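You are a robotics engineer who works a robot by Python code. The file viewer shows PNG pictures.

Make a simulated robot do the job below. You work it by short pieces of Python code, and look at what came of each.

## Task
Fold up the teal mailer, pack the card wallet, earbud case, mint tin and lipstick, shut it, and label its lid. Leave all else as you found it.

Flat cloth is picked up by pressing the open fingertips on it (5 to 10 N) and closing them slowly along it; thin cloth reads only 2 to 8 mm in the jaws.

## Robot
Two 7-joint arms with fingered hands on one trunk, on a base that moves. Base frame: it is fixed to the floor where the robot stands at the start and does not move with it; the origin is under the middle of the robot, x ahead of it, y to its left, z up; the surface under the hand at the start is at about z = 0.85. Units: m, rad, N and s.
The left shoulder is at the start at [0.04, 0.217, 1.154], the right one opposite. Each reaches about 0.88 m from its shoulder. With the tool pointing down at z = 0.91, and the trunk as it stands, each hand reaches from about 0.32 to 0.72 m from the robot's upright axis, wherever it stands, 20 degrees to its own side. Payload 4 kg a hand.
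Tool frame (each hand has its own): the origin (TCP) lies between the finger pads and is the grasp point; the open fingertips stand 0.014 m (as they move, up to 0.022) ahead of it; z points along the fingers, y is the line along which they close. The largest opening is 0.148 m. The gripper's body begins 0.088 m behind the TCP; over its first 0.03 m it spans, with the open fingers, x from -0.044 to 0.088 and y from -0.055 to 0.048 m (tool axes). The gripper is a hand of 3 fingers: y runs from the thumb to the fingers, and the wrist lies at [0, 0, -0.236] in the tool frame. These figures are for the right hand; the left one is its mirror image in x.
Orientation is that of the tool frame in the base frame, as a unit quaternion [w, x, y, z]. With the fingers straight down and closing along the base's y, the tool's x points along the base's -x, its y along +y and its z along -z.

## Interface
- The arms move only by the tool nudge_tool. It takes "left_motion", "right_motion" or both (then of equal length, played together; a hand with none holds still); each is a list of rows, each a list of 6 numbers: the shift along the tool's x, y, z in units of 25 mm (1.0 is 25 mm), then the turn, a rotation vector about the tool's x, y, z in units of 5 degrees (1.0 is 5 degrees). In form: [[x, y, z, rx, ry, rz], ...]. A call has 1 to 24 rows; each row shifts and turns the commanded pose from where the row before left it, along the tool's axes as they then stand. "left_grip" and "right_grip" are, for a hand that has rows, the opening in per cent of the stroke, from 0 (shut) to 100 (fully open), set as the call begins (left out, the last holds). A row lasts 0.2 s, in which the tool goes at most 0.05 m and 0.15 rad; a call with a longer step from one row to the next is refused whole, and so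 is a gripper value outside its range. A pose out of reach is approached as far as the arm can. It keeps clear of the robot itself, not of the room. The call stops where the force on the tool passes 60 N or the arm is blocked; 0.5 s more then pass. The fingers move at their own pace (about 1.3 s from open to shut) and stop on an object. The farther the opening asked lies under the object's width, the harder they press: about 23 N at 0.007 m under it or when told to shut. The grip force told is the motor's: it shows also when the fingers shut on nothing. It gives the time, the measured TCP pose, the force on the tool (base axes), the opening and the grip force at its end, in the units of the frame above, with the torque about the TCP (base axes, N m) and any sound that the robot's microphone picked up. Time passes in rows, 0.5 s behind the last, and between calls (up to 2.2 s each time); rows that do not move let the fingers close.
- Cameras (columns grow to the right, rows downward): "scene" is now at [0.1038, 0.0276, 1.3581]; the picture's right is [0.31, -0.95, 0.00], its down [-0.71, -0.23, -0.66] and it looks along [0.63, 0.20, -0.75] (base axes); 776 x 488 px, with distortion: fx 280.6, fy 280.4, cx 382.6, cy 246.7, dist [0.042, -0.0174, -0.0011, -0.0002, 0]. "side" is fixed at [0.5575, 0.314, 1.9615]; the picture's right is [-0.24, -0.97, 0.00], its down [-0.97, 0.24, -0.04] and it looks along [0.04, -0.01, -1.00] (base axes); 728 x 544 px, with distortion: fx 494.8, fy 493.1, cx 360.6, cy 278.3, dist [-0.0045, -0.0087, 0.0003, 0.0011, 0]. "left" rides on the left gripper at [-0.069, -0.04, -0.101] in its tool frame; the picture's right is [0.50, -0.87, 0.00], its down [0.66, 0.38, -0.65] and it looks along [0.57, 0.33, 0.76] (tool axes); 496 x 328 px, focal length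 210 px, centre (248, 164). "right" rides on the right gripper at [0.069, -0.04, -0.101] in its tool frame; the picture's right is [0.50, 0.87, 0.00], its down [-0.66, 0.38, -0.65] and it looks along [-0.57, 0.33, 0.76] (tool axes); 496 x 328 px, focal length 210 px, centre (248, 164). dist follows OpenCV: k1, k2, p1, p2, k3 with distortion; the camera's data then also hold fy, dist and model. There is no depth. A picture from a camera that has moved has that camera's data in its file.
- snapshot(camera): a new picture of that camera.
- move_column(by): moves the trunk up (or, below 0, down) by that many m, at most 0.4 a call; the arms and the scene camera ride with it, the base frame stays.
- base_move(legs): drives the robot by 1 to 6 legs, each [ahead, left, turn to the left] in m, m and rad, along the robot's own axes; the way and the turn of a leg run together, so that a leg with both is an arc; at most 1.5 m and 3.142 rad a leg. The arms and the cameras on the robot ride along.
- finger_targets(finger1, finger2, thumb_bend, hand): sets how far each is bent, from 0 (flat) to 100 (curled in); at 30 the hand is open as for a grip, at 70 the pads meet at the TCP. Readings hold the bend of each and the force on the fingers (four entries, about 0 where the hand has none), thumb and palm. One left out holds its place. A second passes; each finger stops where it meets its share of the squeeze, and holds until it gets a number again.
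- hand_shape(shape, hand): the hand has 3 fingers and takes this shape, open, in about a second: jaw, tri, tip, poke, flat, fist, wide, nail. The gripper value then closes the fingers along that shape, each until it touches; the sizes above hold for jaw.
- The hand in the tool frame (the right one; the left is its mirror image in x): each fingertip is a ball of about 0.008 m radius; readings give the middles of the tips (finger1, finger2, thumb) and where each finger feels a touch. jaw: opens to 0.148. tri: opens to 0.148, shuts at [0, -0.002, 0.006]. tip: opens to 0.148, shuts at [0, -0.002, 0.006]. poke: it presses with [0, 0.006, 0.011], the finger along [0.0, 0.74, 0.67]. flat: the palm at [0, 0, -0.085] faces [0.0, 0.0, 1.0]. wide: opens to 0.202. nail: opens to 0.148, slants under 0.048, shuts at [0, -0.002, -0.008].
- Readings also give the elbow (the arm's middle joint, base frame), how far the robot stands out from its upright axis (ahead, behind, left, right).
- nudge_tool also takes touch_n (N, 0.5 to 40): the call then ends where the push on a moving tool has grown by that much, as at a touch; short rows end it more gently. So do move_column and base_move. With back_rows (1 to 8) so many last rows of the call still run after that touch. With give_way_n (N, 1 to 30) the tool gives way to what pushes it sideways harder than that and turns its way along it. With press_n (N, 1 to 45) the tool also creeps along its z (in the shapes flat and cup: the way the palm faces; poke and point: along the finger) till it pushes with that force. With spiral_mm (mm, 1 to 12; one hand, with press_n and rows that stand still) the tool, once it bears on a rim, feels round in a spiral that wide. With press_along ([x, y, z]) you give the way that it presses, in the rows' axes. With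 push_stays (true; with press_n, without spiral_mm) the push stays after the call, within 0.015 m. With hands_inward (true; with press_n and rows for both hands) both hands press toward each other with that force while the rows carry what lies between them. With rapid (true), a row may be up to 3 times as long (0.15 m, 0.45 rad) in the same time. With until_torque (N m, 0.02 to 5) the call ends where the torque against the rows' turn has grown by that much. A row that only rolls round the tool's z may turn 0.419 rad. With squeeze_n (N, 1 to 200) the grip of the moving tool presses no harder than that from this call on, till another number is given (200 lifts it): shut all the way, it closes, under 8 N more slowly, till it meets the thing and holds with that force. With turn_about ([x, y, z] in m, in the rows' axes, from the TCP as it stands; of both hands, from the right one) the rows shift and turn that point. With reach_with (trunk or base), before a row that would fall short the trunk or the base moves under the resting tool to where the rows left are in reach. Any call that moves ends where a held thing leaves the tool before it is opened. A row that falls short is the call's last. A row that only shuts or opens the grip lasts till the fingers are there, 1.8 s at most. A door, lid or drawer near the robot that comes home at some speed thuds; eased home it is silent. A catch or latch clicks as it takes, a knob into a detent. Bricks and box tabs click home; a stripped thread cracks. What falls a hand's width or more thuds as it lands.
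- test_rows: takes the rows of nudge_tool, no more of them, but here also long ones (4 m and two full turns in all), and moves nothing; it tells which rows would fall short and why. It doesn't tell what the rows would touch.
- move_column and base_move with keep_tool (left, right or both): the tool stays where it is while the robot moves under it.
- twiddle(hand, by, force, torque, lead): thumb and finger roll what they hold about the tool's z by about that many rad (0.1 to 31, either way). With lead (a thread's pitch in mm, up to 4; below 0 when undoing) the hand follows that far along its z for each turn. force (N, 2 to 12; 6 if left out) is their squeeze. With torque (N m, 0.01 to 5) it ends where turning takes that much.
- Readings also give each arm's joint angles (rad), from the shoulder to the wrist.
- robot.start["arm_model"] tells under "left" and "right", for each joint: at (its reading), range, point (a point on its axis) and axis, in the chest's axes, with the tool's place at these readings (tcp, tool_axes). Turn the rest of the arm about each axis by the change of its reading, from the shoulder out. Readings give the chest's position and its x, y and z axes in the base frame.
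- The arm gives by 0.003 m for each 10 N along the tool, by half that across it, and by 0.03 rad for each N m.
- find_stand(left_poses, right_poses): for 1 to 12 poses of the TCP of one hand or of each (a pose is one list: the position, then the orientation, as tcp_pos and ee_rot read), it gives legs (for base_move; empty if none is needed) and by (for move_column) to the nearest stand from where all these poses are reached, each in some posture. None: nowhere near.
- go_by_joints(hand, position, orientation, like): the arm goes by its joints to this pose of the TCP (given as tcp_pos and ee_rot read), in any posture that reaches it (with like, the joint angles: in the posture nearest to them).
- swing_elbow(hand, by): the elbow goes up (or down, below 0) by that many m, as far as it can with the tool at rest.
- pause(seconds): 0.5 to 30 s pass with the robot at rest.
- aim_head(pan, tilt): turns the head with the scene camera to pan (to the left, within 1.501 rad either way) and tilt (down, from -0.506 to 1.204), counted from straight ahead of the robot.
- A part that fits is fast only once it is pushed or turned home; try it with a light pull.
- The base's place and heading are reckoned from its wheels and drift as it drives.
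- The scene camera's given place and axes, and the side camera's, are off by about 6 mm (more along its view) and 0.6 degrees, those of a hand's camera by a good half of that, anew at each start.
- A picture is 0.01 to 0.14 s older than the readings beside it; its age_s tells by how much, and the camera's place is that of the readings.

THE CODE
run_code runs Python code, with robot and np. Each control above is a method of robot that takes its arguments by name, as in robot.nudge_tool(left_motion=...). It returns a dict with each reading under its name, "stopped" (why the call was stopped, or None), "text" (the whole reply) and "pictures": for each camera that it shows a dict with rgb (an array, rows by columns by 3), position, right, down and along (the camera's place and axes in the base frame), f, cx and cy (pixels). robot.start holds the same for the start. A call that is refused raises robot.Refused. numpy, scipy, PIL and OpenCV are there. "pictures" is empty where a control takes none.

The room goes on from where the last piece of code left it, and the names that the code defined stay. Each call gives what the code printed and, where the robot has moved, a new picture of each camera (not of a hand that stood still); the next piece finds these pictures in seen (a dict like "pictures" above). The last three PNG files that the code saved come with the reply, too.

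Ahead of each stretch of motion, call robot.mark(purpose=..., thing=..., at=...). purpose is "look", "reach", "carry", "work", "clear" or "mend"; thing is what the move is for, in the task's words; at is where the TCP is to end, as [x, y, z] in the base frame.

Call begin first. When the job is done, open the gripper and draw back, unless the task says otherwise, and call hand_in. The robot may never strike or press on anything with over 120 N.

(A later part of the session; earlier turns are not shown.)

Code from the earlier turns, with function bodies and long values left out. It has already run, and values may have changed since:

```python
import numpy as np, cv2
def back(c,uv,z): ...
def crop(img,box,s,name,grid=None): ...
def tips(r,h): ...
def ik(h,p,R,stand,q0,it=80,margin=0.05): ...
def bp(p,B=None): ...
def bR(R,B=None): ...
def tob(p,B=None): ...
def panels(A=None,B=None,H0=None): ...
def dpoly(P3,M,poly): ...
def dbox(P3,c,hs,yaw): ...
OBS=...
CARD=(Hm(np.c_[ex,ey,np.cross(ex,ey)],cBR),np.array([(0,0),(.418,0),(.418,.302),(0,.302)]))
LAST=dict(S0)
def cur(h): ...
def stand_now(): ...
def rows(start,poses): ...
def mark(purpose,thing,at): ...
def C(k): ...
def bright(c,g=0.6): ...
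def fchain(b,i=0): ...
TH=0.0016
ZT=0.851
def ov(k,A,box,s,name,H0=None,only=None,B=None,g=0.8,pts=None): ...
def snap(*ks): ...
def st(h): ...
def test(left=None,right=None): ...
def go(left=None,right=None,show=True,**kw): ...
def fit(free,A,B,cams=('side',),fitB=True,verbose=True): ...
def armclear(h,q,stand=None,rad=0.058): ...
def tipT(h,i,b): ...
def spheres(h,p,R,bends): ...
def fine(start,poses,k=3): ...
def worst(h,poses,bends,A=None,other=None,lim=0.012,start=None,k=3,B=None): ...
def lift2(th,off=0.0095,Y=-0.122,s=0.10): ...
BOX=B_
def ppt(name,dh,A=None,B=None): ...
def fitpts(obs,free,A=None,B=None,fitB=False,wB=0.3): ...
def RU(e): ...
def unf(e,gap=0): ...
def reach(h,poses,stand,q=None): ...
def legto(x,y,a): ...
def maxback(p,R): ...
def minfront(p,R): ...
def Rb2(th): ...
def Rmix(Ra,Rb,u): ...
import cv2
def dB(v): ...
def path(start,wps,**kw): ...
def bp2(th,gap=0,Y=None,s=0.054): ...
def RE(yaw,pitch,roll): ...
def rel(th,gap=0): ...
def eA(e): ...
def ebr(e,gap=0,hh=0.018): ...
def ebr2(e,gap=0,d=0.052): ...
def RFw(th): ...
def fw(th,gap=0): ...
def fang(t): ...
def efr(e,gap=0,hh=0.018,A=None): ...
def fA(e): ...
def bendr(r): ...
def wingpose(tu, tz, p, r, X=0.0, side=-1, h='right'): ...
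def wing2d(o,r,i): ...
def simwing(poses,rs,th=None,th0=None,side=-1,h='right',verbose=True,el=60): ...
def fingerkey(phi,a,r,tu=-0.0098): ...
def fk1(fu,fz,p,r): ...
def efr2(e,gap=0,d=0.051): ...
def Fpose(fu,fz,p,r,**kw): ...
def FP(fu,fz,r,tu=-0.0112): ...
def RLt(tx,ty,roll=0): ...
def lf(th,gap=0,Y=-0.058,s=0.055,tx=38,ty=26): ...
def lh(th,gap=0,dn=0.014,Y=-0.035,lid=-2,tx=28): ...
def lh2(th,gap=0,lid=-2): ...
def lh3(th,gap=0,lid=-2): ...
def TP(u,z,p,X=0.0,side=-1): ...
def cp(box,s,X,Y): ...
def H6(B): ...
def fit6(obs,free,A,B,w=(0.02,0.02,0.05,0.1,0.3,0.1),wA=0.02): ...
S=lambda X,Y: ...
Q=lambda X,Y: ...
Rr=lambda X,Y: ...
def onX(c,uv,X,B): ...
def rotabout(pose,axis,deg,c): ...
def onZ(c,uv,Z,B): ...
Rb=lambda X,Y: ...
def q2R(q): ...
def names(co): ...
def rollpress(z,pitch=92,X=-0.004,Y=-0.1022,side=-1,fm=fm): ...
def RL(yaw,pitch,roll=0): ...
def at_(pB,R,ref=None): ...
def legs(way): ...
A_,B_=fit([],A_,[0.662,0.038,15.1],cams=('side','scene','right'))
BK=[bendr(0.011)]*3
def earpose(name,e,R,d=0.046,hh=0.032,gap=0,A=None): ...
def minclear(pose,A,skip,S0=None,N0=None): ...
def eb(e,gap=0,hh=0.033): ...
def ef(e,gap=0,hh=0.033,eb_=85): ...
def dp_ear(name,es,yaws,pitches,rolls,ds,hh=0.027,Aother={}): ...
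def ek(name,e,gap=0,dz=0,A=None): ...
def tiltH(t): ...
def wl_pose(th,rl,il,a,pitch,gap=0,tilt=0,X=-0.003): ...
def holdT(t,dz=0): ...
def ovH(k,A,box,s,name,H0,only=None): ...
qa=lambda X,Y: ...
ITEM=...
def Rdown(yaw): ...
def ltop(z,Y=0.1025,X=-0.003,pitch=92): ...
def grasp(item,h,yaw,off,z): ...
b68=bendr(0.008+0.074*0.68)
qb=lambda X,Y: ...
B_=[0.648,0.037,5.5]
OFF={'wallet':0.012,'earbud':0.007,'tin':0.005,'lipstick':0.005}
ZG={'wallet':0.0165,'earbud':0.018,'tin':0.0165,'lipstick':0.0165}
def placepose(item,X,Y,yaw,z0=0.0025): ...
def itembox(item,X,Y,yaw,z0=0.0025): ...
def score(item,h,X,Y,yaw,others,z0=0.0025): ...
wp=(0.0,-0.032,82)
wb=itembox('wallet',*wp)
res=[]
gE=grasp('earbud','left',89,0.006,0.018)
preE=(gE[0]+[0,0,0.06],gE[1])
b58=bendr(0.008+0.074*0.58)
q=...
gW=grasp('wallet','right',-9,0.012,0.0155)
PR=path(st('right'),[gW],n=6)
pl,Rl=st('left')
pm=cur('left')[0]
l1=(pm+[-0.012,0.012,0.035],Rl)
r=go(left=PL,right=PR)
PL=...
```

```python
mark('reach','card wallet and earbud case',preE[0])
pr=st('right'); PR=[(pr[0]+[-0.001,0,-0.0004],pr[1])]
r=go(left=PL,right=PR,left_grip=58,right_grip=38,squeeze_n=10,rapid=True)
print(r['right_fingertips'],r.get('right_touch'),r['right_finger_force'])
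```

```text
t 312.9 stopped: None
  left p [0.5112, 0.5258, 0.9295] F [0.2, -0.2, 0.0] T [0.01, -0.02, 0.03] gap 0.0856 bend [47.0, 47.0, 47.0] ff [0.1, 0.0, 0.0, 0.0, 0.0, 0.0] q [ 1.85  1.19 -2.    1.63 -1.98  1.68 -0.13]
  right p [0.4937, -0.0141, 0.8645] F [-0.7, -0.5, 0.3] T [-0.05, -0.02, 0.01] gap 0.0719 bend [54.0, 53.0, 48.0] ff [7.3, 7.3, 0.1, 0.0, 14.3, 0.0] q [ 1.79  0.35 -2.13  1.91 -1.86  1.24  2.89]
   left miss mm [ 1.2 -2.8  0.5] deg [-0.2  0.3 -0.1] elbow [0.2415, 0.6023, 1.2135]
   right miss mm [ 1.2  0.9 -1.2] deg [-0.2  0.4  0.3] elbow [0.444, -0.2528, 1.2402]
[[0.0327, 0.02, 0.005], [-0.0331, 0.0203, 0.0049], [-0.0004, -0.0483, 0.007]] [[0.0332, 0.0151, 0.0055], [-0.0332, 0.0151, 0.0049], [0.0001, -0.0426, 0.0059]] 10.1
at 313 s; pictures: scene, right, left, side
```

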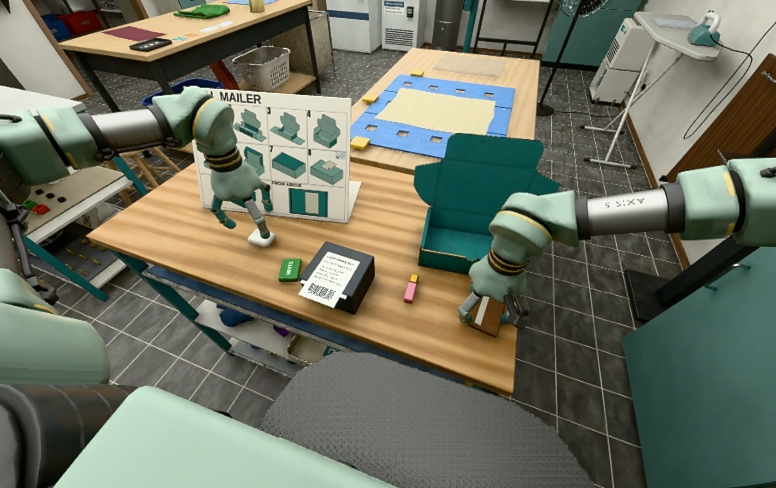

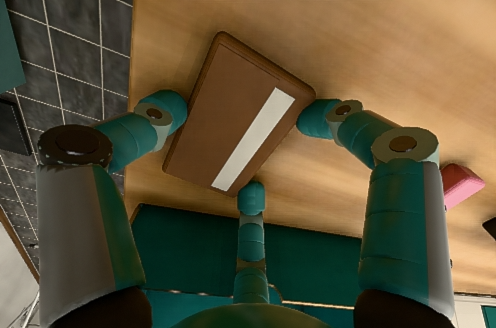

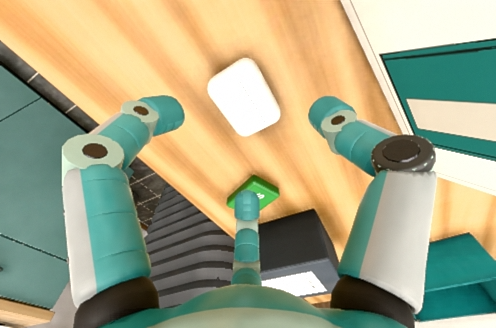

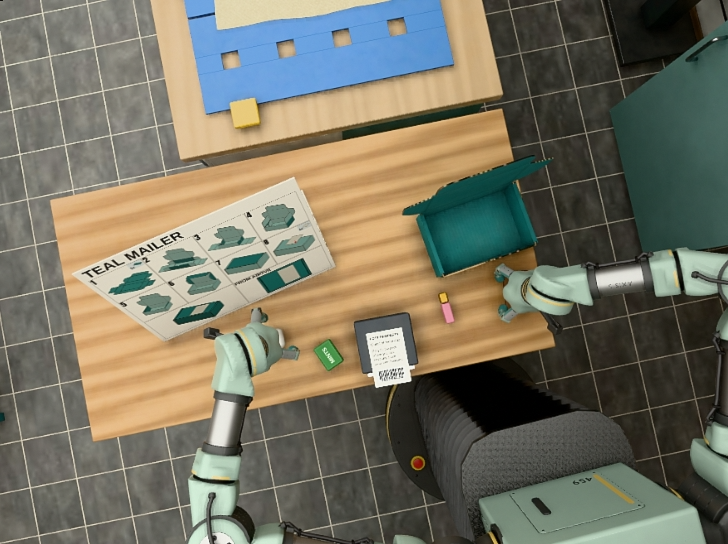

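```python
_,B_=fit([],A_,B_,cams=('side','scene')); BOX[:]=B_
ov('scene',A_,(400,120,570,290),5.5,'a.png',B=B_)
crop(bright(C('side'),0.7)['rgb'],(395,150,560,285),6,'b.png',20)
c=C('left'); crop(c['rgb'],(190,40,350,300),4,'c.png',10)
g=c['rgb'].astype(int); m=((g[...,2]>225)&(g[...,0]-g[...,2]<22)).astype(np.uint8); m[:45]=0; m[145:]=0; m[:,:195]=0; m[:,295:]=0
cs_,_=cv2.findContours(m,cv2.RETR_EXTERNAL,cv2.CHAIN_APPROX_NONE); k=max(cs_,key=len)[:,0].astype(float)
for z in (0.011,0.018,0.025):
    w=np.array([np.ravel(back(c,u,ZT+z)) for u in k]); print(z,w[:,:2].min(0).round(4),w[:,:2].max(0).round(4))
print(c['position'])
```

```text
box [0.6481 0.0361 5.8849] {'front': 84.0, 'back': 87.0, 'lid': 2.0, 'tuck': 0.0, 'dL': 0.0, 'dR': 0.0, 'eFL': 90.0, 'eFR': 90.0, 'eBL': 90.0, 'eBR': 90.0, 'oL': 90.0, 'oR': 90.0, 'rL': 90.0, 'rR': 90.0, 'iL': 90.0, 'iR': 90.0}
0.011 [0.4876 0.5007] [0.5307 0.5594]
0.018 [0.4903 0.5047] [0.5315 0.5608]
0.025 [0.493  0.5086] [0.5324 0.5623]
[0.5518 0.5945 1.0292]
at 313 s; pictures: a.png, b.png, c.png
```

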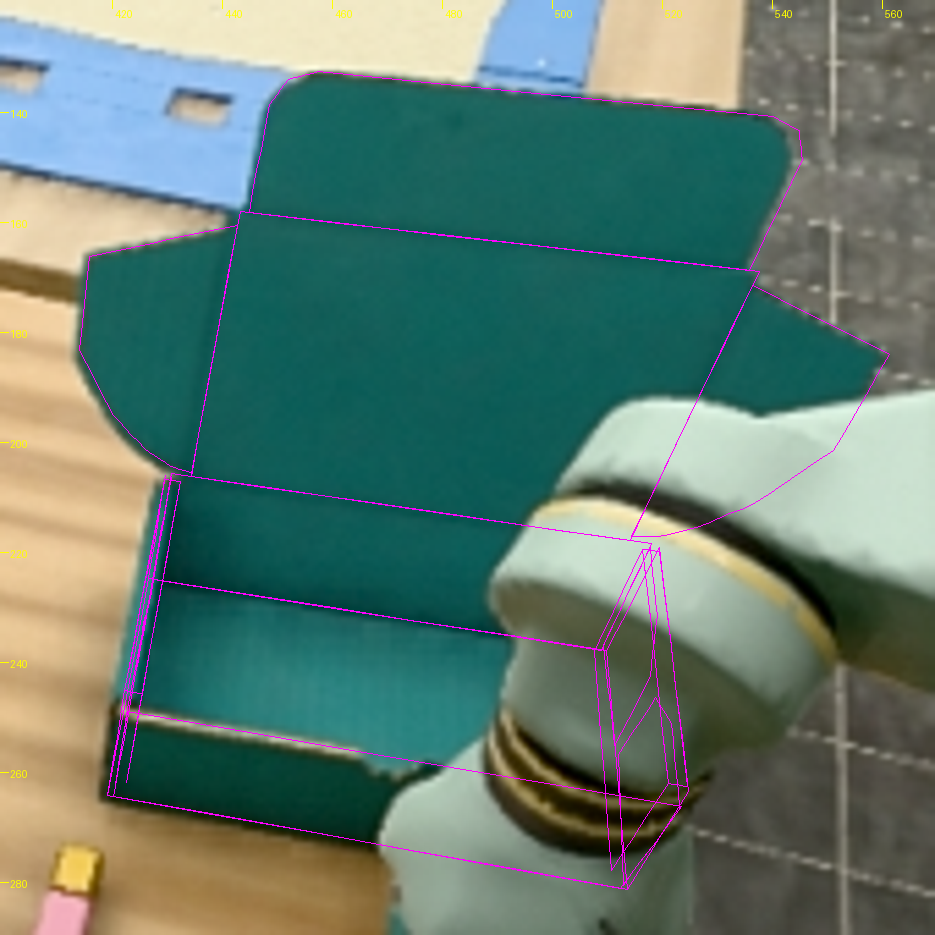

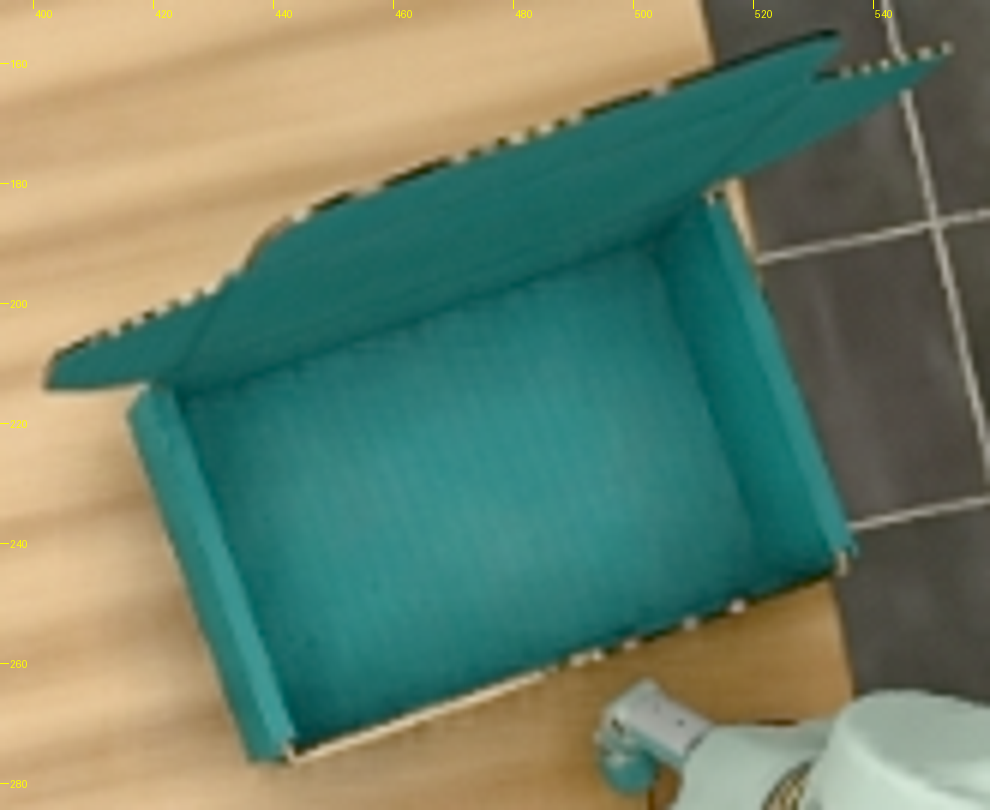

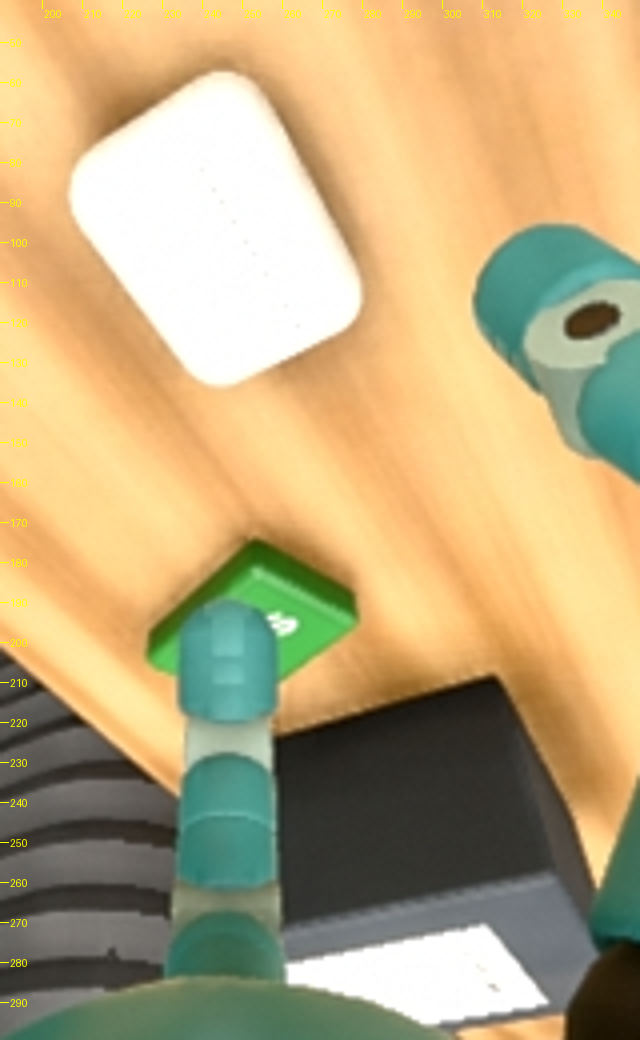

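```python
ITEM['earbud']=(0.510,0.531,89.,0.057,0.043,0.022); x,y,a,L,W,H=ITEM['earbud']; OBS['earbud']=(np.array([x,y,ZT+H/2]),(L/2,W/2,H/2),a)
OFF['wallet']=0.0137; ZG['wallet']=0.0137; OBS.pop('wallet',None)
pW=placepose('wallet',-0.004,-0.029,90)
pr,Rr_=st('right'); hov=(pW[0]+[0,0,0.006],pW[1])
PR=path((pr,Rr_),[(pr+[0,0,0.03],Rr_),(np.array([0.53,-0.01,0.955]),Rmix(Rr_,pW[1],0.45)),(pW[0]+dB([-0.025,0,0.098]),Rmix(Rr_,pW[1],0.93)),(pW[0]+dB([-0.002,0,0.075]),pW[1]),(pW[0]+[0,0,0.04],pW[1]),hov],step=0.025,rstep=0.16)
BW=[54,53,48]
print(len(PR),worst('right',PR[2:],BW,lim=0.012,start=PR[1]))
def heldclear(poses,item,off,zg,xoff=0):
    L,W,H=ITEM[item][3:]; Pn=panels(); o=(9,None)
    G_=np.array([[xoff+sx*L/2,-off+sy*W/2,zg-sz*H] for sx in np.linspace(-1,1,7) for sy in np.linspace(-1,1,5) for sz in(0,1)])
    for i,(p,R) in enumerate(poses):
        X=p+G_@R.T
        for n in('front','back','lid','iL','iR','rL','rR','oL','oR','dL','dR'):
            d=dpoly(X,*Pn[n]).min()
            if d<o[0]: o=(round(d,4),n,i)
        for n in('printer','label'):
            d=dbox(X,*OBS[n]).min()
            if d<o[0]: o=(round(d,4),n,i)
    return o
print(heldclear(fine((pr,Rr_),PR,3),'wallet',0.0137,0.0137))
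gE=grasp('earbud','left',89,0.016,0.0175); PL=path(st('left'),[gE],n=8)
b63=bendr(0.008+0.074*0.63); print(worst('left',PL,[b63]*3,lim=0.012))
print(test(left=PL,right=PR))
```

```text
19 {'t1-base': (6, 16), 't2-base': (6, 16), 't0-base': (6, 16), 't1-table': (8, 16), 't2-table': (8, 16), 't0-table': (8, 16), 'f0-rR': (9, 16), 'f0-iR': (9, 16)}
(np.float64(0.0148), 'front', 16)
{'t1-table': (3, 7), 't2-table': (3, 7), 't0-table': (3, 7), 't2-earbud': (8, 7), 'f2-earbud': (9, 7), 'f0-table': (10, 7), 'f1-table': (10, 7), 'f2-table': (11, 7)}
True
at 313 s; pictures: scene, side
```

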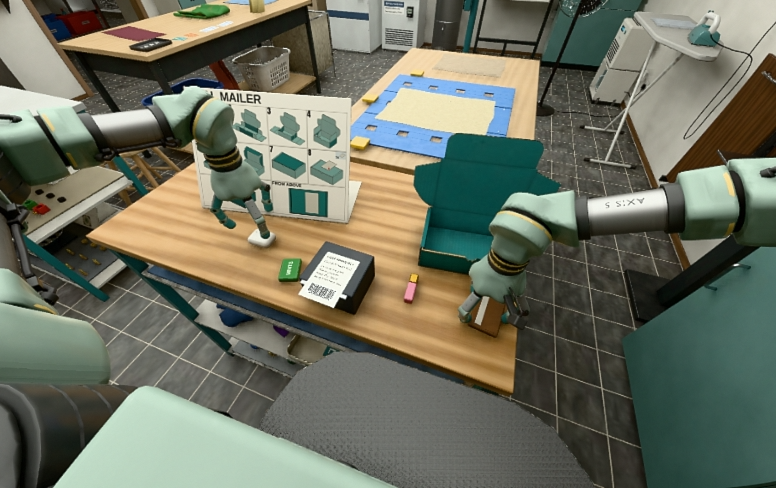

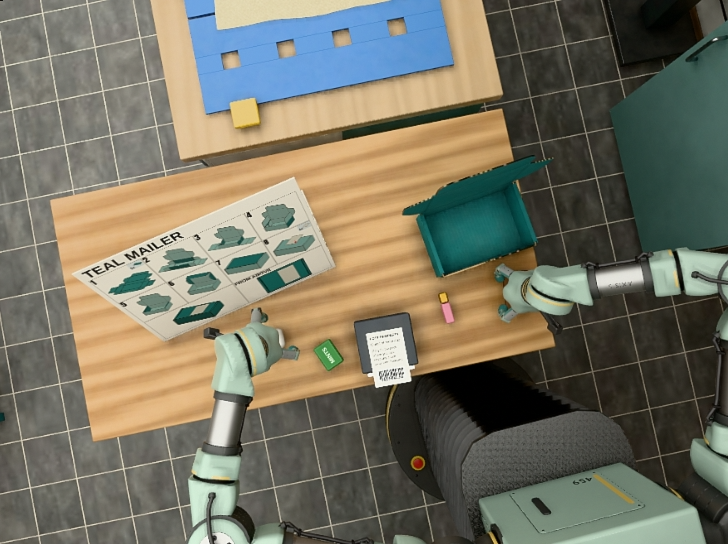

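```python
rr=np.array(rows(st('right'),PR)); print(np.linalg.norm(rr[:,3:],axis=1).max()*np.radians(5))
mark('carry','card wallet',pW[0])
r=go(left=PL,right=PR,left_grip=63)
print(r['right_fingertips'],np.round(tob(tips(LAST,'right')),4))
p,R=st('right')
r=go(right=[(p+[0,0,-0.003*k],R) for k in (1,2,2.6,3.2)],touch_n=2.5)
print(np.round(tob(tips(LAST,'right')),4))
```

```text
0.1453579248585012
t 317.3 stopped: None
  left p [0.4934, 0.53, 0.8684] F [1.0, -0.6, -0.6] T [-0.04, 0.0, -0.03] gap 0.0934 bend [45.0, 45.0, 45.0] ff [0.0, 0.1, 0.0, 0.0, 0.0, 0.0] q [ 1.71  1.22 -2.    1.66 -1.98  1.5  -0.04]
  right p [0.6329, 0.0044, 0.8744] F [-0.2, -0.1, -0.3] T [0.01, 0.01, -0.01] gap 0.072 bend [54.0, 54.0, 48.0] ff [6.7, 7.3, 0.1, 0.1, 14.0, 0.1] q [ 1.72  0.17 -2.12  1.24 -1.62  1.34  0.49]
   left miss mm [-0.6 -1.3 -0.1] deg [-0.2  0.2 -0.1] elbow [0.2358, 0.6073, 1.1899]
   right miss mm [-0.6 -1.   1.2] deg [-0.1 -0.1 -0.2] elbow [0.4587, -0.1932, 1.2215]
[[0.0327, 0.02, 0.005], [-0.0331, 0.0203, 0.0049], [-0.0004, -0.0483, 0.007]] [[-0.0385 -0.0626  0.0184]
 [-0.0386  0.0032  0.0184]
 [ 0.0299 -0.0297  0.0165]]
t 318.6 stopped: stopped in row 4 (right hand): the force on the tool changed by as much as was asked; the commanded pose now lies on the row's line, as far along as the tool got
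  ( left [0.4936, 0.5299, 0.8681] F [0.4, 0.3, -0.2] )
  right p [0.6328, 0.0029, 0.8689] F [0.0, 0.1, 0.5] T [-0.03, -0.03, 0.03] gap 0.0719 bend [54.0, 54.0, 48.0] ff [6.7, 7.3, 0.0, 0.0, 14.2, 0.0] q [ 1.71  0.17 -2.12  1.23 -1.62  1.33  0.5 ]
   right miss mm [-0.6 -1.9  6.2] deg [-0.1 -0.3 -0.1] elbow [0.4599, -0.1884, 1.2201]
[[-0.0387 -0.0641  0.0129]
 [-0.0389  0.0017  0.0129]
 [ 0.0297 -0.0312  0.0111]]
at 319 s; pictures: scene, right, left, side
```

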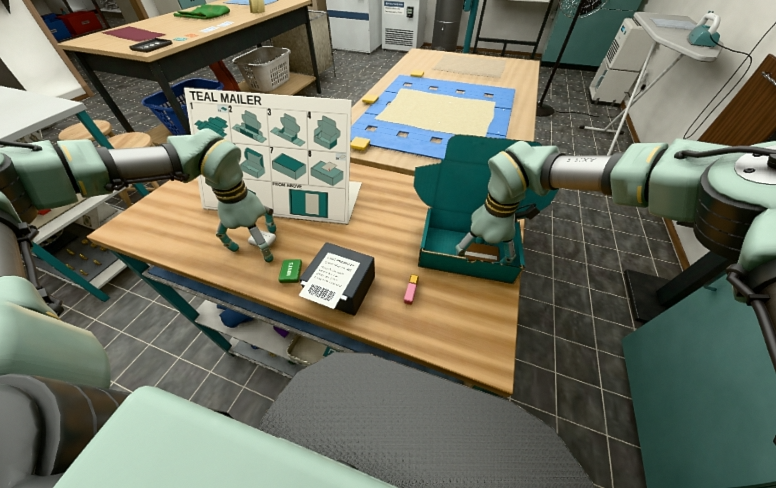

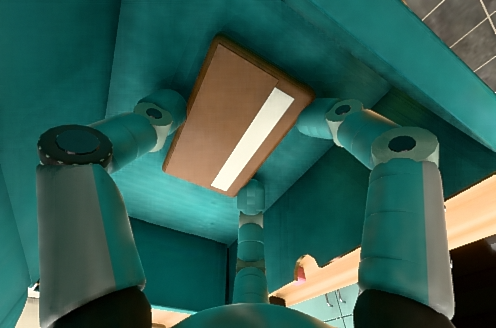

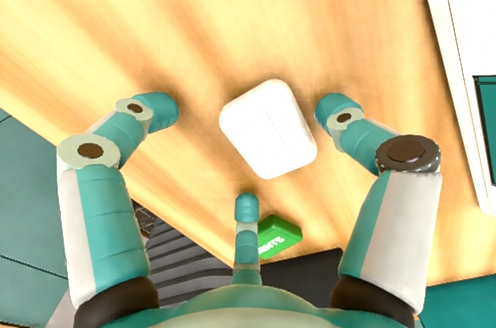

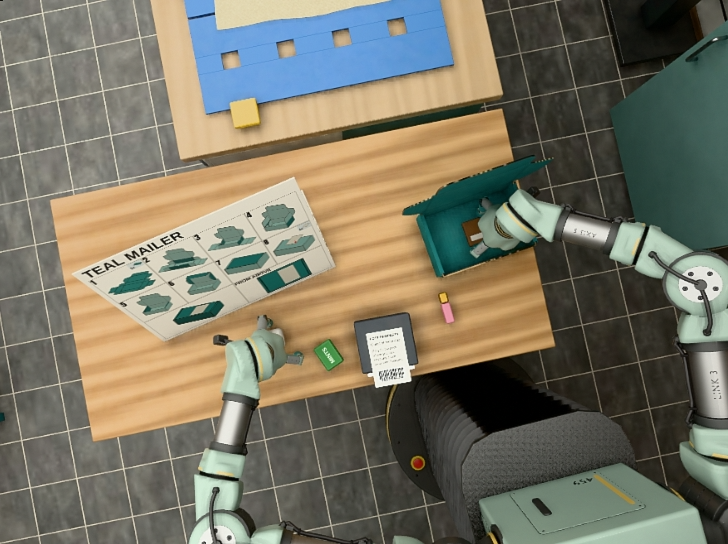

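```python
CL={}
for h in ('left','right'):
    S0,N0=spheres(h,np.zeros(3),np.eye(3),BK); CL[h]=(S0,N0,np.array([x[0] in 'tf' for x in N0]),np.mean([tipT(h,i,BK[0]) for i in range(3)],0))
def RS(h,yaw,pitch,roll):
    # side-on orientation, mirrored; yaw>0 points more toward the back (+X)
    return RE(-yaw,pitch,roll) if h=='right' else RL(yaw,pitch,-roll)
def flappose(h,e,R,d=0.043,hh=0.088,gap=0,A=None):
    name='dR' if h=='right' else 'dL'; s=1 if h=='right' else -1; S0,N0,isf_,ref_=CL[h]
    M,poly=panels({**(A or {}),name:e})[name]; n=-M[:3,2]; pc=M[:3,3]+M[:3,:2]@np.array([d,s*hh])
    Sx=S0[isf_,:3]@R.T; rad=S0[isf_,3]; p=pc+n*0.04-R@ref_
    for it in range(14):
        dd=dpoly(Sx+p,M,poly)-rad-TH/2; m=dd.min()-gap
        if abs(m)<2e-4: break
        p=p-n*np.clip(m,-0.02,0.02)
    i=dd.argmin(); loc=M[:3,:3].T@(Sx[i]+p-M[:3,3])
    return (p,R),loc,N0[isf_][i]
def mclear(h,pose,A,skip,S0=None,extra=None):
    S0=CL[h][0] if S0 is None else S0; X=pose[0]+S0[:,:3]@pose[1].T; o={}
    for n,(M,poly) in panels(A).items():
        if n in skip or n[0]=='e' or n in('base','iL','iR'): continue
        o[n]=(dpoly(X,M,poly)-S0[:,3]-TH/2).min()
    for n in('printer','label','table'): o[n]=(dbox(X,*OBS[n])-S0[:,3]).min()
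    o['card']=(dpoly(X,*CARD)-S0[:,3]-0.002).min()
    if extra is not None: o['other']=(np.linalg.norm(X[:,None]-extra[None,:,:3],axis=2)-extra[:,3]-S0[:,3][:,None]).min()
    k=min(o,key=o.get); return o[k],k
q=np.array(LAST['right_joint angles'])
for roll in (0,60,120,180,240,300):
    out=[]
    q=np.array(LAST['right_joint angles'])
    for e,yaw in ((0,12),(45,20),(90,32),(130,50),(170,66)):
        ps,loc,who=flappose('right',e,RS('right',yaw,15,roll)); q,err=ik('right',*ps,stand_now(),q,it=200); m,k=mclear('right',ps,{'dR':e},['dR'])
        out.append('e%d d%.3f h%.3f %s %s%d ik%d q4 %.2f q5 %.2f q6 %.2f q7 %.2f'%(e,loc[0],loc[1],who,k,m*1000,err*1000,q[3],q[4],q[5],q[6]))
    print(roll); [print('   ',o) for o in out]
```

```text
0
    e0 d0.059 h0.112 f0 lid41 ik31 q4 0.30 q5 -0.63 q6 1.67 q7 0.89
    e45 d0.062 h0.103 f0 lid38 ik0 q4 0.91 q5 -0.52 q6 1.22 q7 1.13
    e90 d0.050 h0.093 t0 lid30 ik0 q4 1.47 q5 -0.40 q6 0.54 q7 1.47
    e130 d0.052 h0.093 t0 lid24 ik0 q4 1.81 q5 -0.20 q6 -0.24 q7 1.81
    e170 d0.034 h0.094 t1 lid5 ik0 q4 1.90 q5 0.10 q6 -0.82 q7 1.96
60
    e0 d0.064 h0.083 f2 lid37 ik22 q4 0.30 q5 -0.55 q6 1.71 q7 1.90
    e45 d0.049 h0.082 t2 lid34 ik0 q4 0.95 q5 -0.42 q6 1.18 q7 2.15
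    e90 d0.052 h0.082 t2 lid31 ik0 q4 1.47 q5 -0.28 q6 0.52 q7 2.43
    e130 d0.042 h0.099 t0 lid26 ik0 q4 1.81 q5 -0.08 q6 -0.23 q7 2.71
    e170 d0.043 h0.099 t0 lid7 ik0 q4 1.90 q5 0.15 q6 -0.81 q7 2.87
120
    e0 d0.063 h0.108 f2 lid38 ik27 q4 0.30 q5 -2.20 q6 -1.70 q7 0.77
    e45 d0.046 h0.093 t2 lid37 ik0 q4 0.94 q5 -2.29 q6 -1.26 q7 0.43
    e90 d0.051 h0.093 t2 lid30 ik0 q4 1.47 q5 -2.26 q6 -0.64 q7 -0.02
    e130 d0.053 h0.093 t2 lid24 ik0 q4 1.81 q5 -2.45 q6 0.34 q7 -0.62
    e170 d0.034 h0.093 t0 lid5 ik24 q4 1.86 q5 -2.81 q6 1.08 q7 -1.28
180
    e0 d0.062 h0.078 f1 lid42 ik29 q4 0.30 q5 -0.89 q6 1.69 q7 -2.22
    e45 d0.058 h0.081 f1 lid34 ik0 q4 0.94 q5 -0.79 q6 1.24 q7 -1.89
    e90 d0.052 h0.082 t1 lid31 ik0 q4 1.48 q5 -0.75 q6 0.59 q7 -1.43
    e130 d0.043 h0.099 t2 lid26 ik0 q4 1.81 q5 -0.58 q6 -0.30 q7 -0.84
    e170 d0.044 h0.099 t2 lid7 ik0 q4 1.90 q5 -0.04 q6 -0.87 q7 -0.81
240
    e0 d0.059 h0.111 f1 lid42 ik31 q4 0.30 q5 -0.82 q6 1.68 q7 -1.18
    e45 d0.062 h0.103 f1 lid38 ik0 q4 0.91 q5 -0.72 q6 1.25 q7 -0.88
    e90 d0.051 h0.093 t1 lid29 ik0 q4 1.47 q5 -0.66 q6 0.58 q7 -0.45
    e130 d0.052 h0.093 t1 lid24 ik0 q4 1.81 q5 -0.49 q6 -0.28 q7 0.08
    e170 d0.034 h0.094 t2 lid5 ik0 q4 1.90 q5 -0.01 q6 -0.86 q7 0.15
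300
    e0 d0.061 h0.078 f0 lid42 ik29 q4 0.30 q5 -0.73 q6 1.68 q7 -0.15
    e45 d0.058 h0.081 f0 lid35 ik0 q4 0.94 q5 -0.62 q6 1.21 q7 0.14
    e90 d0.052 h0.083 t0 lid31 ik0 q4 1.48 q5 -0.53 q6 0.54 q7 0.52
    e130 d0.043 h0.099 t1 lid26 ik0 q4 1.81 q5 -0.35 q6 -0.25 q7 0.95
    e170 d0.044 h0.099 t1 lid7 ik0 q4 1.90 q5 0.04 q6 -0.84 q7 1.06
at 319 s; pictures: none, as the robot has not moved
```

```python
GH=42; bH=bendr(0.008+0.074*GH/100); HK={h:spheres(h,np.zeros(3),np.eye(3),[bH]*3) for h in('left','right')}
def hookpose(h,e,R,dig,d=0.044,hh=0.088,gap=0,A=None):
    name='dR' if h=='right' else 'dL'; s=1 if h=='right' else -1; S0,N0=HK[h]; sel=(N0=='t%d'%dig)|(N0=='f%d'%dig)
    M,poly=panels({**(A or {}),name:e})[name]; n=-M[:3,2]; pc=M[:3,3]+M[:3,:2]@np.array([d,s*hh])
    Sx=S0[sel,:3]@R.T; rad=S0[sel,3]; p=pc+n*0.02-R@tipT(h,dig,bH)
    for it in range(14):
        dd=dpoly(Sx+p,M,poly)-rad-TH/2; m=dd.min()-gap
        if abs(m)<2e-4: break
        p=p-n*np.clip(m,-0.02,0.02)
    i=dd.argmin(); loc=M[:3,:3].T@(Sx[i]+p-M[:3,3])
    oth=(dpoly(S0[~sel,:3]@R.T+p,M,poly)-S0[~sel,3]).min()
    return (p,R),loc,N0[sel][i],oth
def backdig(h,R): return int(np.argmax([(bR(np.eye(3)).T@R@tipT(h,i,bH))[0] for i in range(3)]))
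for h in ('right','left'):
  for roll in (90,210,330):
    q=np.array(LAST[h+'_joint angles']); print(h,roll)
    for e,yaw in ((0,34),(45,38),(90,44),(130,52),(170,60)):
        R=RS(h,yaw,18,roll); dg=backdig(h,R); ps,loc,who,oth=hookpose(h,e,R,dg); q,err=ik(h,*ps,stand_now(),q,it=200); nm='dR' if h=='right' else 'dL'
        m,k=mclear(h,ps,{nm:e},[nm],S0=HK[h][0])
        print('    e%d dig%d d%.3f h%.3f %s oth%d %s%d ik%d'%(e,dg,loc[0],loc[1],who,oth*1000,k,m*1000,err*1000),np.round(q,2),np.round(bR(np.eye(3)).T@R@[tipT(h,dg,bH)[0],tipT(h,dg,bH)[1],0],3))
```

```text
right 90
    e0 dig0 d0.061 h0.107 f0 oth13 lid36 ik0 [ 1.52  0.76 -1.97  1.27 -2.79 -0.64 -0.14] [ 0.022 -0.002  0.032]
    e45 dig0 d0.044 h0.088 t0 oth18 lid35 ik0 [ 1.52  0.87 -1.95  1.54 -2.81 -0.36 -0.29] [ 0.022 -0.004  0.032]
    e90 dig0 d0.044 h0.088 t0 oth21 oR17 ik0 [ 1.41  0.91 -1.79  1.77 -2.81  0.01 -0.5 ] [ 0.021 -0.006  0.032]
    e130 dig0 d0.044 h0.088 t0 oth22 oR7 ik0 [ 1.12  0.84 -1.4   1.89 -2.81  0.44 -0.83] [ 0.02  -0.009  0.032]
    e170 dig0 d0.044 h0.088 t0 oth19 lid7 ik2 [ 0.62  0.43 -0.58  1.87 -2.81  1.   -1.67] [ 0.019 -0.012  0.032]
right 210
    e0 dig2 d0.063 h0.100 f2 oth14 lid32 ik0 [ 1.13  0.75 -1.22  1.23 -0.95  0.78 -0.94] [ 0.022 -0.002  0.032]
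    e45 dig2 d0.044 h0.088 t2 oth18 lid35 ik0 [ 1.12  0.89 -1.3   1.54 -0.99  0.49 -0.66] [ 0.022 -0.004  0.032]
    e90 dig2 d0.044 h0.088 t2 oth21 oR17 ik0 [ 1.42  0.91 -1.8   1.77 -1.12 -0.01 -0.08] [ 0.021 -0.006  0.032]
    e130 dig2 d0.044 h0.088 t2 oth21 oR7 ik0 [ 1.74  0.7  -2.32  1.89 -0.56 -0.56 -0.08] [ 0.02  -0.009  0.032]
    e170 dig2 d0.044 h0.088 t2 oth19 lid7 ik0 [ 1.76  0.55 -2.35  1.88 -0.22 -0.8  -0.12] [ 0.019 -0.012  0.032]
right 330
    e0 dig1 d0.061 h0.107 f1 oth12 lid36 ik0 [ 1.22  0.79 -1.4   1.27 -0.73  0.7   1.07] [ 0.022 -0.002  0.032]
    e45 dig1 d0.044 h0.088 t1 oth18 lid35 ik0 [ 1.22  0.9  -1.47  1.54 -0.75  0.42  1.28] [ 0.022 -0.004  0.032]
    e90 dig1 d0.044 h0.088 t1 oth21 oR17 ik0 [ 1.41  0.91 -1.8   1.77 -0.74 -0.01  1.63] [ 0.021 -0.006  0.032]
    e130 dig1 d0.044 h0.088 t1 oth21 oR14 ik0 [ 1.65  0.76 -2.16  1.89 -0.44 -0.48  1.77] [ 0.02  -0.009  0.032]
    e170 dig1 d0.044 h0.088 t1 oth19 front7 ik0 [ 1.68  0.61 -2.21  1.88 -0.15 -0.75  1.78] [ 0.019 -0.012  0.032]
left 90
    e0 dig0 d0.061 h-0.107 f0 oth13 lid36 ik0 [ 1.44  0.84 -1.82  1.63 -2.79 -0.07 -0.45] [0.022 0.002 0.032]
    e45 dig0 d0.044 h-0.088 t0 oth18 lid35 ik0 [ 1.27  0.9  -1.6   1.85 -2.81  0.22 -0.65] [0.022 0.004 0.032]
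    e90 dig0 d0.044 h-0.088 t0 oth21 oL17 ik0 [ 0.86  0.77 -1.06  2.   -2.81  0.68 -1.11] [0.021 0.006 0.032]
    e130 dig0 d0.044 h-0.088 t0 oth22 oL7 ik31 [ 0.46  0.32 -0.38  1.98 -2.81  1.15 -1.88] [0.02  0.009 0.032]
    e170 dig0 d0.044 h-0.088 t0 oth19 lid7 ik69 [ 0.45  0.26 -0.36  1.87 -2.81  1.08 -1.88] [0.019 0.012 0.032]
left 210
    e0 dig2 d0.063 h-0.100 f2 oth14 lid32 ik0 [ 1.18  0.84 -1.41  1.61 -1.37  0.26 -0.1 ] [0.022 0.002 0.032]
    e45 dig2 d0.044 h-0.088 t2 oth18 lid35 ik0 [ 1.01  0.87 -1.22  1.85 -2.31  0.38  0.72] [0.022 0.004 0.032]
    e90 dig2 d0.044 h-0.088 t2 oth21 oL17 ik0 [ 0.83  0.76 -1.01  2.   -2.79  0.7   0.92] [0.021 0.006 0.032]
    e130 dig2 d0.044 h-0.088 t2 oth21 oL7 ik31 [ 0.47  0.35 -0.41  1.98 -2.81  1.13  0.25] [0.02  0.009 0.032]
    e170 dig2 d0.044 h-0.088 t2 oth19 lid7 ik68 [ 0.46  0.28 -0.39  1.87 -2.81  1.06  0.25] [0.019 0.012 0.032]
left 330
    e0 dig1 d0.061 h-0.107 f1 oth12 lid36 ik0 [ 1.34  0.85 -1.67  1.63 -0.88  0.11  1.68] [0.022 0.002 0.032]
    e45 dig1 d0.044 h-0.088 t1 oth18 printer13 ik0 [ 1.61  0.84 -2.1   1.85 -0.7  -0.3   1.87] [0.022 0.004 0.032]
    e90 dig1 d0.044 h-0.088 t1 oth21 oL17 ik0 [ 1.71  0.71 -2.27  2.   -0.33 -0.69  1.84] [0.021 0.006 0.032]
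    e130 dig1 d0.044 h-0.088 t1 oth21 oL14 ik0 [ 1.7   0.56 -2.26  2.03 -0.01 -1.    1.84] [0.02  0.009 0.032]
    e170 dig1 d0.044 h-0.088 t1 oth19 front7 ik0 [ 1.67  0.43 -2.2   1.95  0.21 -1.18  1.87] [0.019 0.012 0.032]
at 319 s; pictures: none, as the robot has not moved
```

```python
for h in ('right','left'):
  for roll in (30,150,270):
    q=np.array(LAST[h+'_joint angles']); print(h,roll)
    for e,yaw,pit in ((0,34,38),(45,36,38),(90,42,38),(130,50,38),(170,58,38)):
        R=RS(h,yaw,pit,roll); dg=backdig(h,R); ps,loc,who,oth=hookpose(h,e,R,dg); q,err=ik(h,*ps,stand_now(),q,it=200); nm='dR' if h=='right' else 'dL'
        m,k=mclear(h,ps,{nm:e},[nm],S0=HK[h][0])
        print('    e%d dig%d d%.3f h%.3f %s oth%d %s%d ik%d'%(e,dg,loc[0],loc[1],who,oth*1000,k,m*1000,err*1000),np.round(q,2),np.round(tob(ps[0])[0],3))
```

```text
right 30
    e0 dig1 d0.044 h0.088 t1 oth20 lid18 ik0 [ 1.71  0.73 -1.92  1.4  -0.94  0.67  2.64] [ 0.048 -0.122  0.157]
    e45 dig1 d0.044 h0.088 t1 oth39 lid35 ik0 [ 1.79  0.79 -2.04  1.61 -1.01  0.5   2.87] [ 0.015 -0.114  0.158]
    e90 dig1 d0.044 h0.088 t1 oth37 lid35 ik0 [ 2.06  0.62 -2.46  1.8  -0.59  0.06  2.95] [-0.003 -0.082  0.158]
    e130 dig1 d0.044 h0.088 t1 oth38 lid30 ik14 [ 2.07  0.49 -2.52  1.83 -0.29 -0.16  2.95] [ 0.005 -0.047  0.158]
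    e170 dig1 d0.044 h0.088 t1 oth42 lid7 ik21 [ 2.06  0.37 -2.52  1.81  0.02 -0.38  2.95] [ 0.032 -0.023  0.158]
right 150
    e0 dig0 d0.044 h0.088 t0 oth20 lid18 ik0 [ 1.6   0.75 -1.73  1.4  -1.16  0.76 -1.46] [ 0.048 -0.122  0.157]
    e45 dig0 d0.044 h0.088 t0 oth39 lid35 ik0 [ 1.66  0.82 -1.82  1.61 -1.26  0.62 -1.21] [ 0.015 -0.114  0.158]
    e90 dig0 d0.044 h0.088 t0 oth37 lid35 ik0 [ 1.83  0.77 -2.07  1.8  -1.61  0.37 -0.53] [-0.003 -0.082  0.158]
    e130 dig0 d0.044 h0.088 t0 oth38 lid30 ik0 [ 1.81  0.68 -2.02  1.87 -2.26  0.51  0.17] [ 0.005 -0.047  0.158]
    e170 dig0 d0.044 h0.088 t0 oth42 lid7 ik0 [ 1.74  0.58 -1.93  1.82 -2.47  0.71  0.35] [ 0.032 -0.023  0.158]
right 270
    e0 dig2 d0.056 h0.097 f2 oth16 lid14 ik0 [ 1.53  0.74 -1.62  1.38 -1.27  0.83  0.66] [ 0.052 -0.122  0.157]
    e45 dig2 d0.044 h0.088 t2 oth39 lid35 ik0 [ 1.58  0.83 -1.69  1.6  -1.38  0.7   0.92] [ 0.015 -0.114  0.158]
    e90 dig2 d0.044 h0.088 t2 oth37 lid35 ik0 [ 1.69  0.81 -1.86  1.79 -1.73  0.53  1.52] [-0.002 -0.082  0.158]
    e130 dig2 d0.044 h0.088 t2 oth38 lid30 ik0 [ 1.7   0.72 -1.86  1.87 -2.24  0.62  2.11] [ 0.005 -0.048  0.158]
    e170 dig2 d0.044 h0.088 t2 oth42 lid7 ik0 [ 1.66  0.6  -1.8   1.82 -2.47  0.79  2.32] [ 0.032 -0.023  0.158]
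left 30
    e0 dig1 d0.044 h-0.088 t1 oth20 lid18 ik0 [ 2.01  0.58 -2.43  1.68 -0.56  0.09  2.94] [0.048 0.122 0.157]
    e45 dig1 d0.044 h-0.088 t1 oth39 lid35 ik6 [ 2.08  0.56 -2.52  1.83 -0.42 -0.07  2.95] [0.015 0.114 0.158]
    e90 dig1 d0.044 h-0.088 t1 oth37 lid35 ik23 [ 2.08  0.48 -2.52  1.93 -0.16 -0.32  2.95] [-0.003  0.082  0.158]
    e130 dig1 d0.044 h-0.088 t1 oth38 lid30 ik0 [ 2.13  0.29 -2.52  1.96  0.38 -0.56  2.82] [0.005 0.047 0.158]
    e170 dig1 d0.044 h-0.088 t1 oth42 lid7 ik0 [ 2.12  0.15 -2.52  1.85  0.57 -0.63  2.87] [0.032 0.023 0.158]
left 150
    e0 dig0 d0.044 h-0.088 t0 oth20 lid18 ik0 [ 1.62  0.76 -1.75  1.68 -1.75  0.6  -0.61] [0.048 0.122 0.157]
    e45 dig0 d0.044 h-0.088 t0 oth39 lid35 ik0 [ 1.65  0.79 -1.79  1.85 -2.04  0.61 -0.27] [0.015 0.114 0.158]
    e90 dig0 d0.044 h-0.088 t0 oth37 lid35 ik0 [ 1.62  0.72 -1.74  1.97 -2.43  0.8   0.11] [-0.003  0.082  0.158]
    e130 dig0 d0.044 h-0.088 t0 oth38 lid30 ik0 [ 1.6   0.59 -1.71  1.96 -2.66  1.02  0.31] [0.005 0.047 0.158]
    e170 dig0 d0.044 h-0.088 t0 oth42 lid7 ik0 [ 1.59  0.46 -1.71  1.85 -2.75  1.15  0.4 ] [0.032 0.023 0.158]
left 270
    e0 dig2 d0.056 h-0.097 f2 oth16 lid14 ik0 [ 1.51  0.76 -1.59  1.66 -1.82  0.71  1.42] [0.052 0.122 0.157]
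    e45 dig2 d0.044 h-0.088 t2 oth39 lid35 ik0 [ 1.53  0.8  -1.62  1.85 -2.07  0.72  1.73] [0.015 0.114 0.158]
    e90 dig2 d0.044 h-0.088 t2 oth37 lid35 ik0 [ 1.52  0.73 -1.61  1.97 -2.43  0.88  2.1 ] [-0.002  0.082  0.158]
    e130 dig2 d0.044 h-0.088 t2 oth38 lid30 ik0 [ 1.51  0.6  -1.6   1.96 -2.67  1.09  2.3 ] [0.005 0.048 0.158]
    e170 dig2 d0.044 h-0.088 t2 oth42 lid7 ik0 [ 1.52  0.47 -1.61  1.85 -2.77  1.22  2.4 ] [0.032 0.023 0.158]
at 319 s; pictures: none, as the robot has not moved
```

```python
Rh0=RS('right',34,38,270); sbR=(bp([0.04,-0.215,0.16]),Rh0)
pr,Rr_=st('right'); a0=(pr+dB([0,0.003,0.001]),Rr_)
PR=[a0,a0]+path(a0,[(a0[0]+[0,0,0.035],Rr_),(a0[0]+dB([-0.012,-0.004,0.085]),Rmix(Rr_,Rh0,0.08)),(bp([-0.025,-0.12,0.135]),Rmix(Rr_,Rh0,0.55)),(bp([0.012,-0.2,0.155]),Rmix(Rr_,Rh0,0.95)),sbR],step=0.028,rstep=0.13)
b61=bendr(0.008+0.074*0.61)
print(len(PR),worst('right',PR[2:],[b61]*3,lim=0.014,start=a0)); PL=[st('left')]
print(test(left=PL,right=PR))
```

```text
16 {'t0-base': (7, 0), 't2-base': (7, 0), 't1-base': (7, 0), 'f0-iR': (7, 0), 'f0-rR': (7, 0), 't1-table': (9, 0), 't2-table': (9, 0), 't0-table': (9, 0), 'f0-eFR': (12, 0), 'f0-front': (13, 0), 'f1-front': (13, 0), 'f0-base': (14, 0), 'f1-base': (14, 0)}
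True
at 319 s; pictures: scene, side
```

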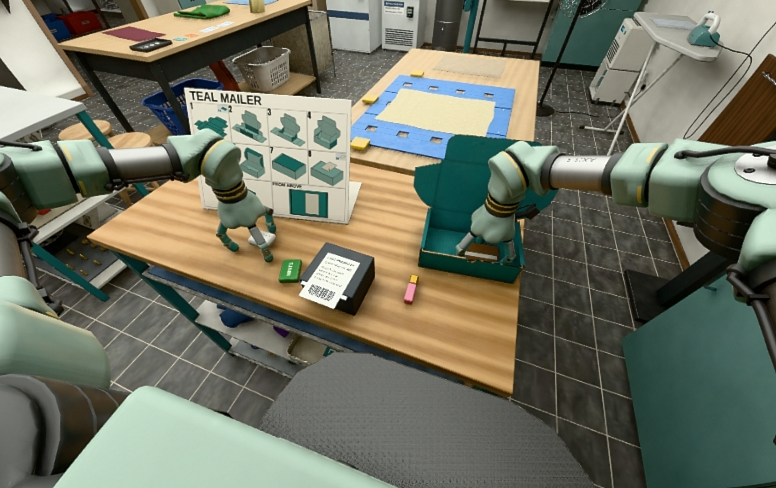

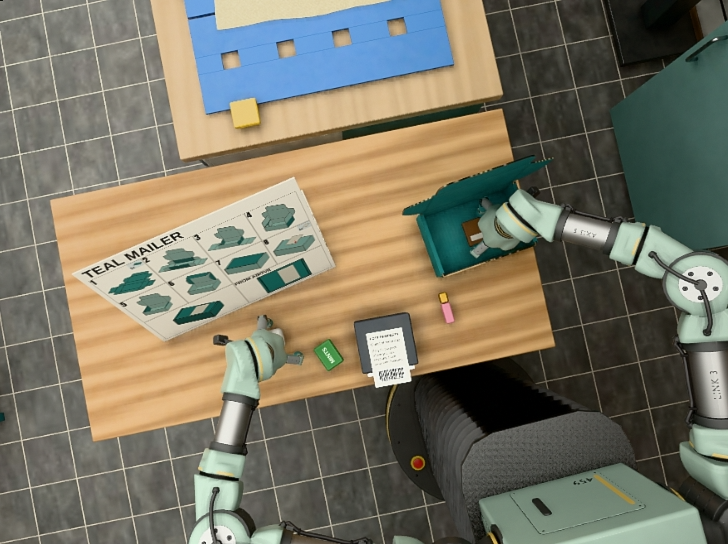

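```python
mark('clear','card wallet',sbR[0])
r=go(left=PL,right=PR,right_grip=61,left_grip=5,squeeze_n=10)
print(r['left_fingertips'],r.get('left_touch'),r['left_finger_force'])
snap('side'); ov('side',A_,(395,150,560,285),6,'b.png',only=['base'])
```

```text
t 322.3 stopped: None
  left p [0.4935, 0.5295, 0.8685] F [0.7, 0.0, -0.1] T [-0.03, 0.0, 0.02] gap 0.046 bend [56.0, 62.0, 57.0] ff [9.3, 4.0, 0.0, 0.0, 10.5, 0.0] q [ 1.71  1.22 -2.    1.66 -1.98  1.5  -0.04]
  right p [0.7095, -0.1733, 1.0097] F [-0.7, 0.0, 0.5] T [0.02, 0.03, -0.01] gap 0.0906 bend [45.0, 46.0, 45.0] ff [0.1, 0.1, 0.0, 0.1, 0.1, 0.0] q [ 1.53  0.89 -1.6   1.3  -1.14  0.99  0.35]
   left miss mm [-0.2 -1.1  0.7] deg [ 0.1  0.  -0.1] elbow [0.2358, 0.6073, 1.1899]
   right miss mm [-0.5  0.4 -1.3] deg [ 0.2 -0.  -0.1] elbow [0.3513, -0.4227, 1.1733]
[[-0.0292, 0.017, 0.0058], [0.0199, 0.0118, 0.0045], [0.0001, -0.0317, 0.0064]] [[-0.0272, 0.0125, 0.0057], [0.0153, 0.0099, 0.0041], [-0.0019, -0.0257, 0.0058]] 10.0
at 322 s; pictures: scene, right, left, side, b.png
```

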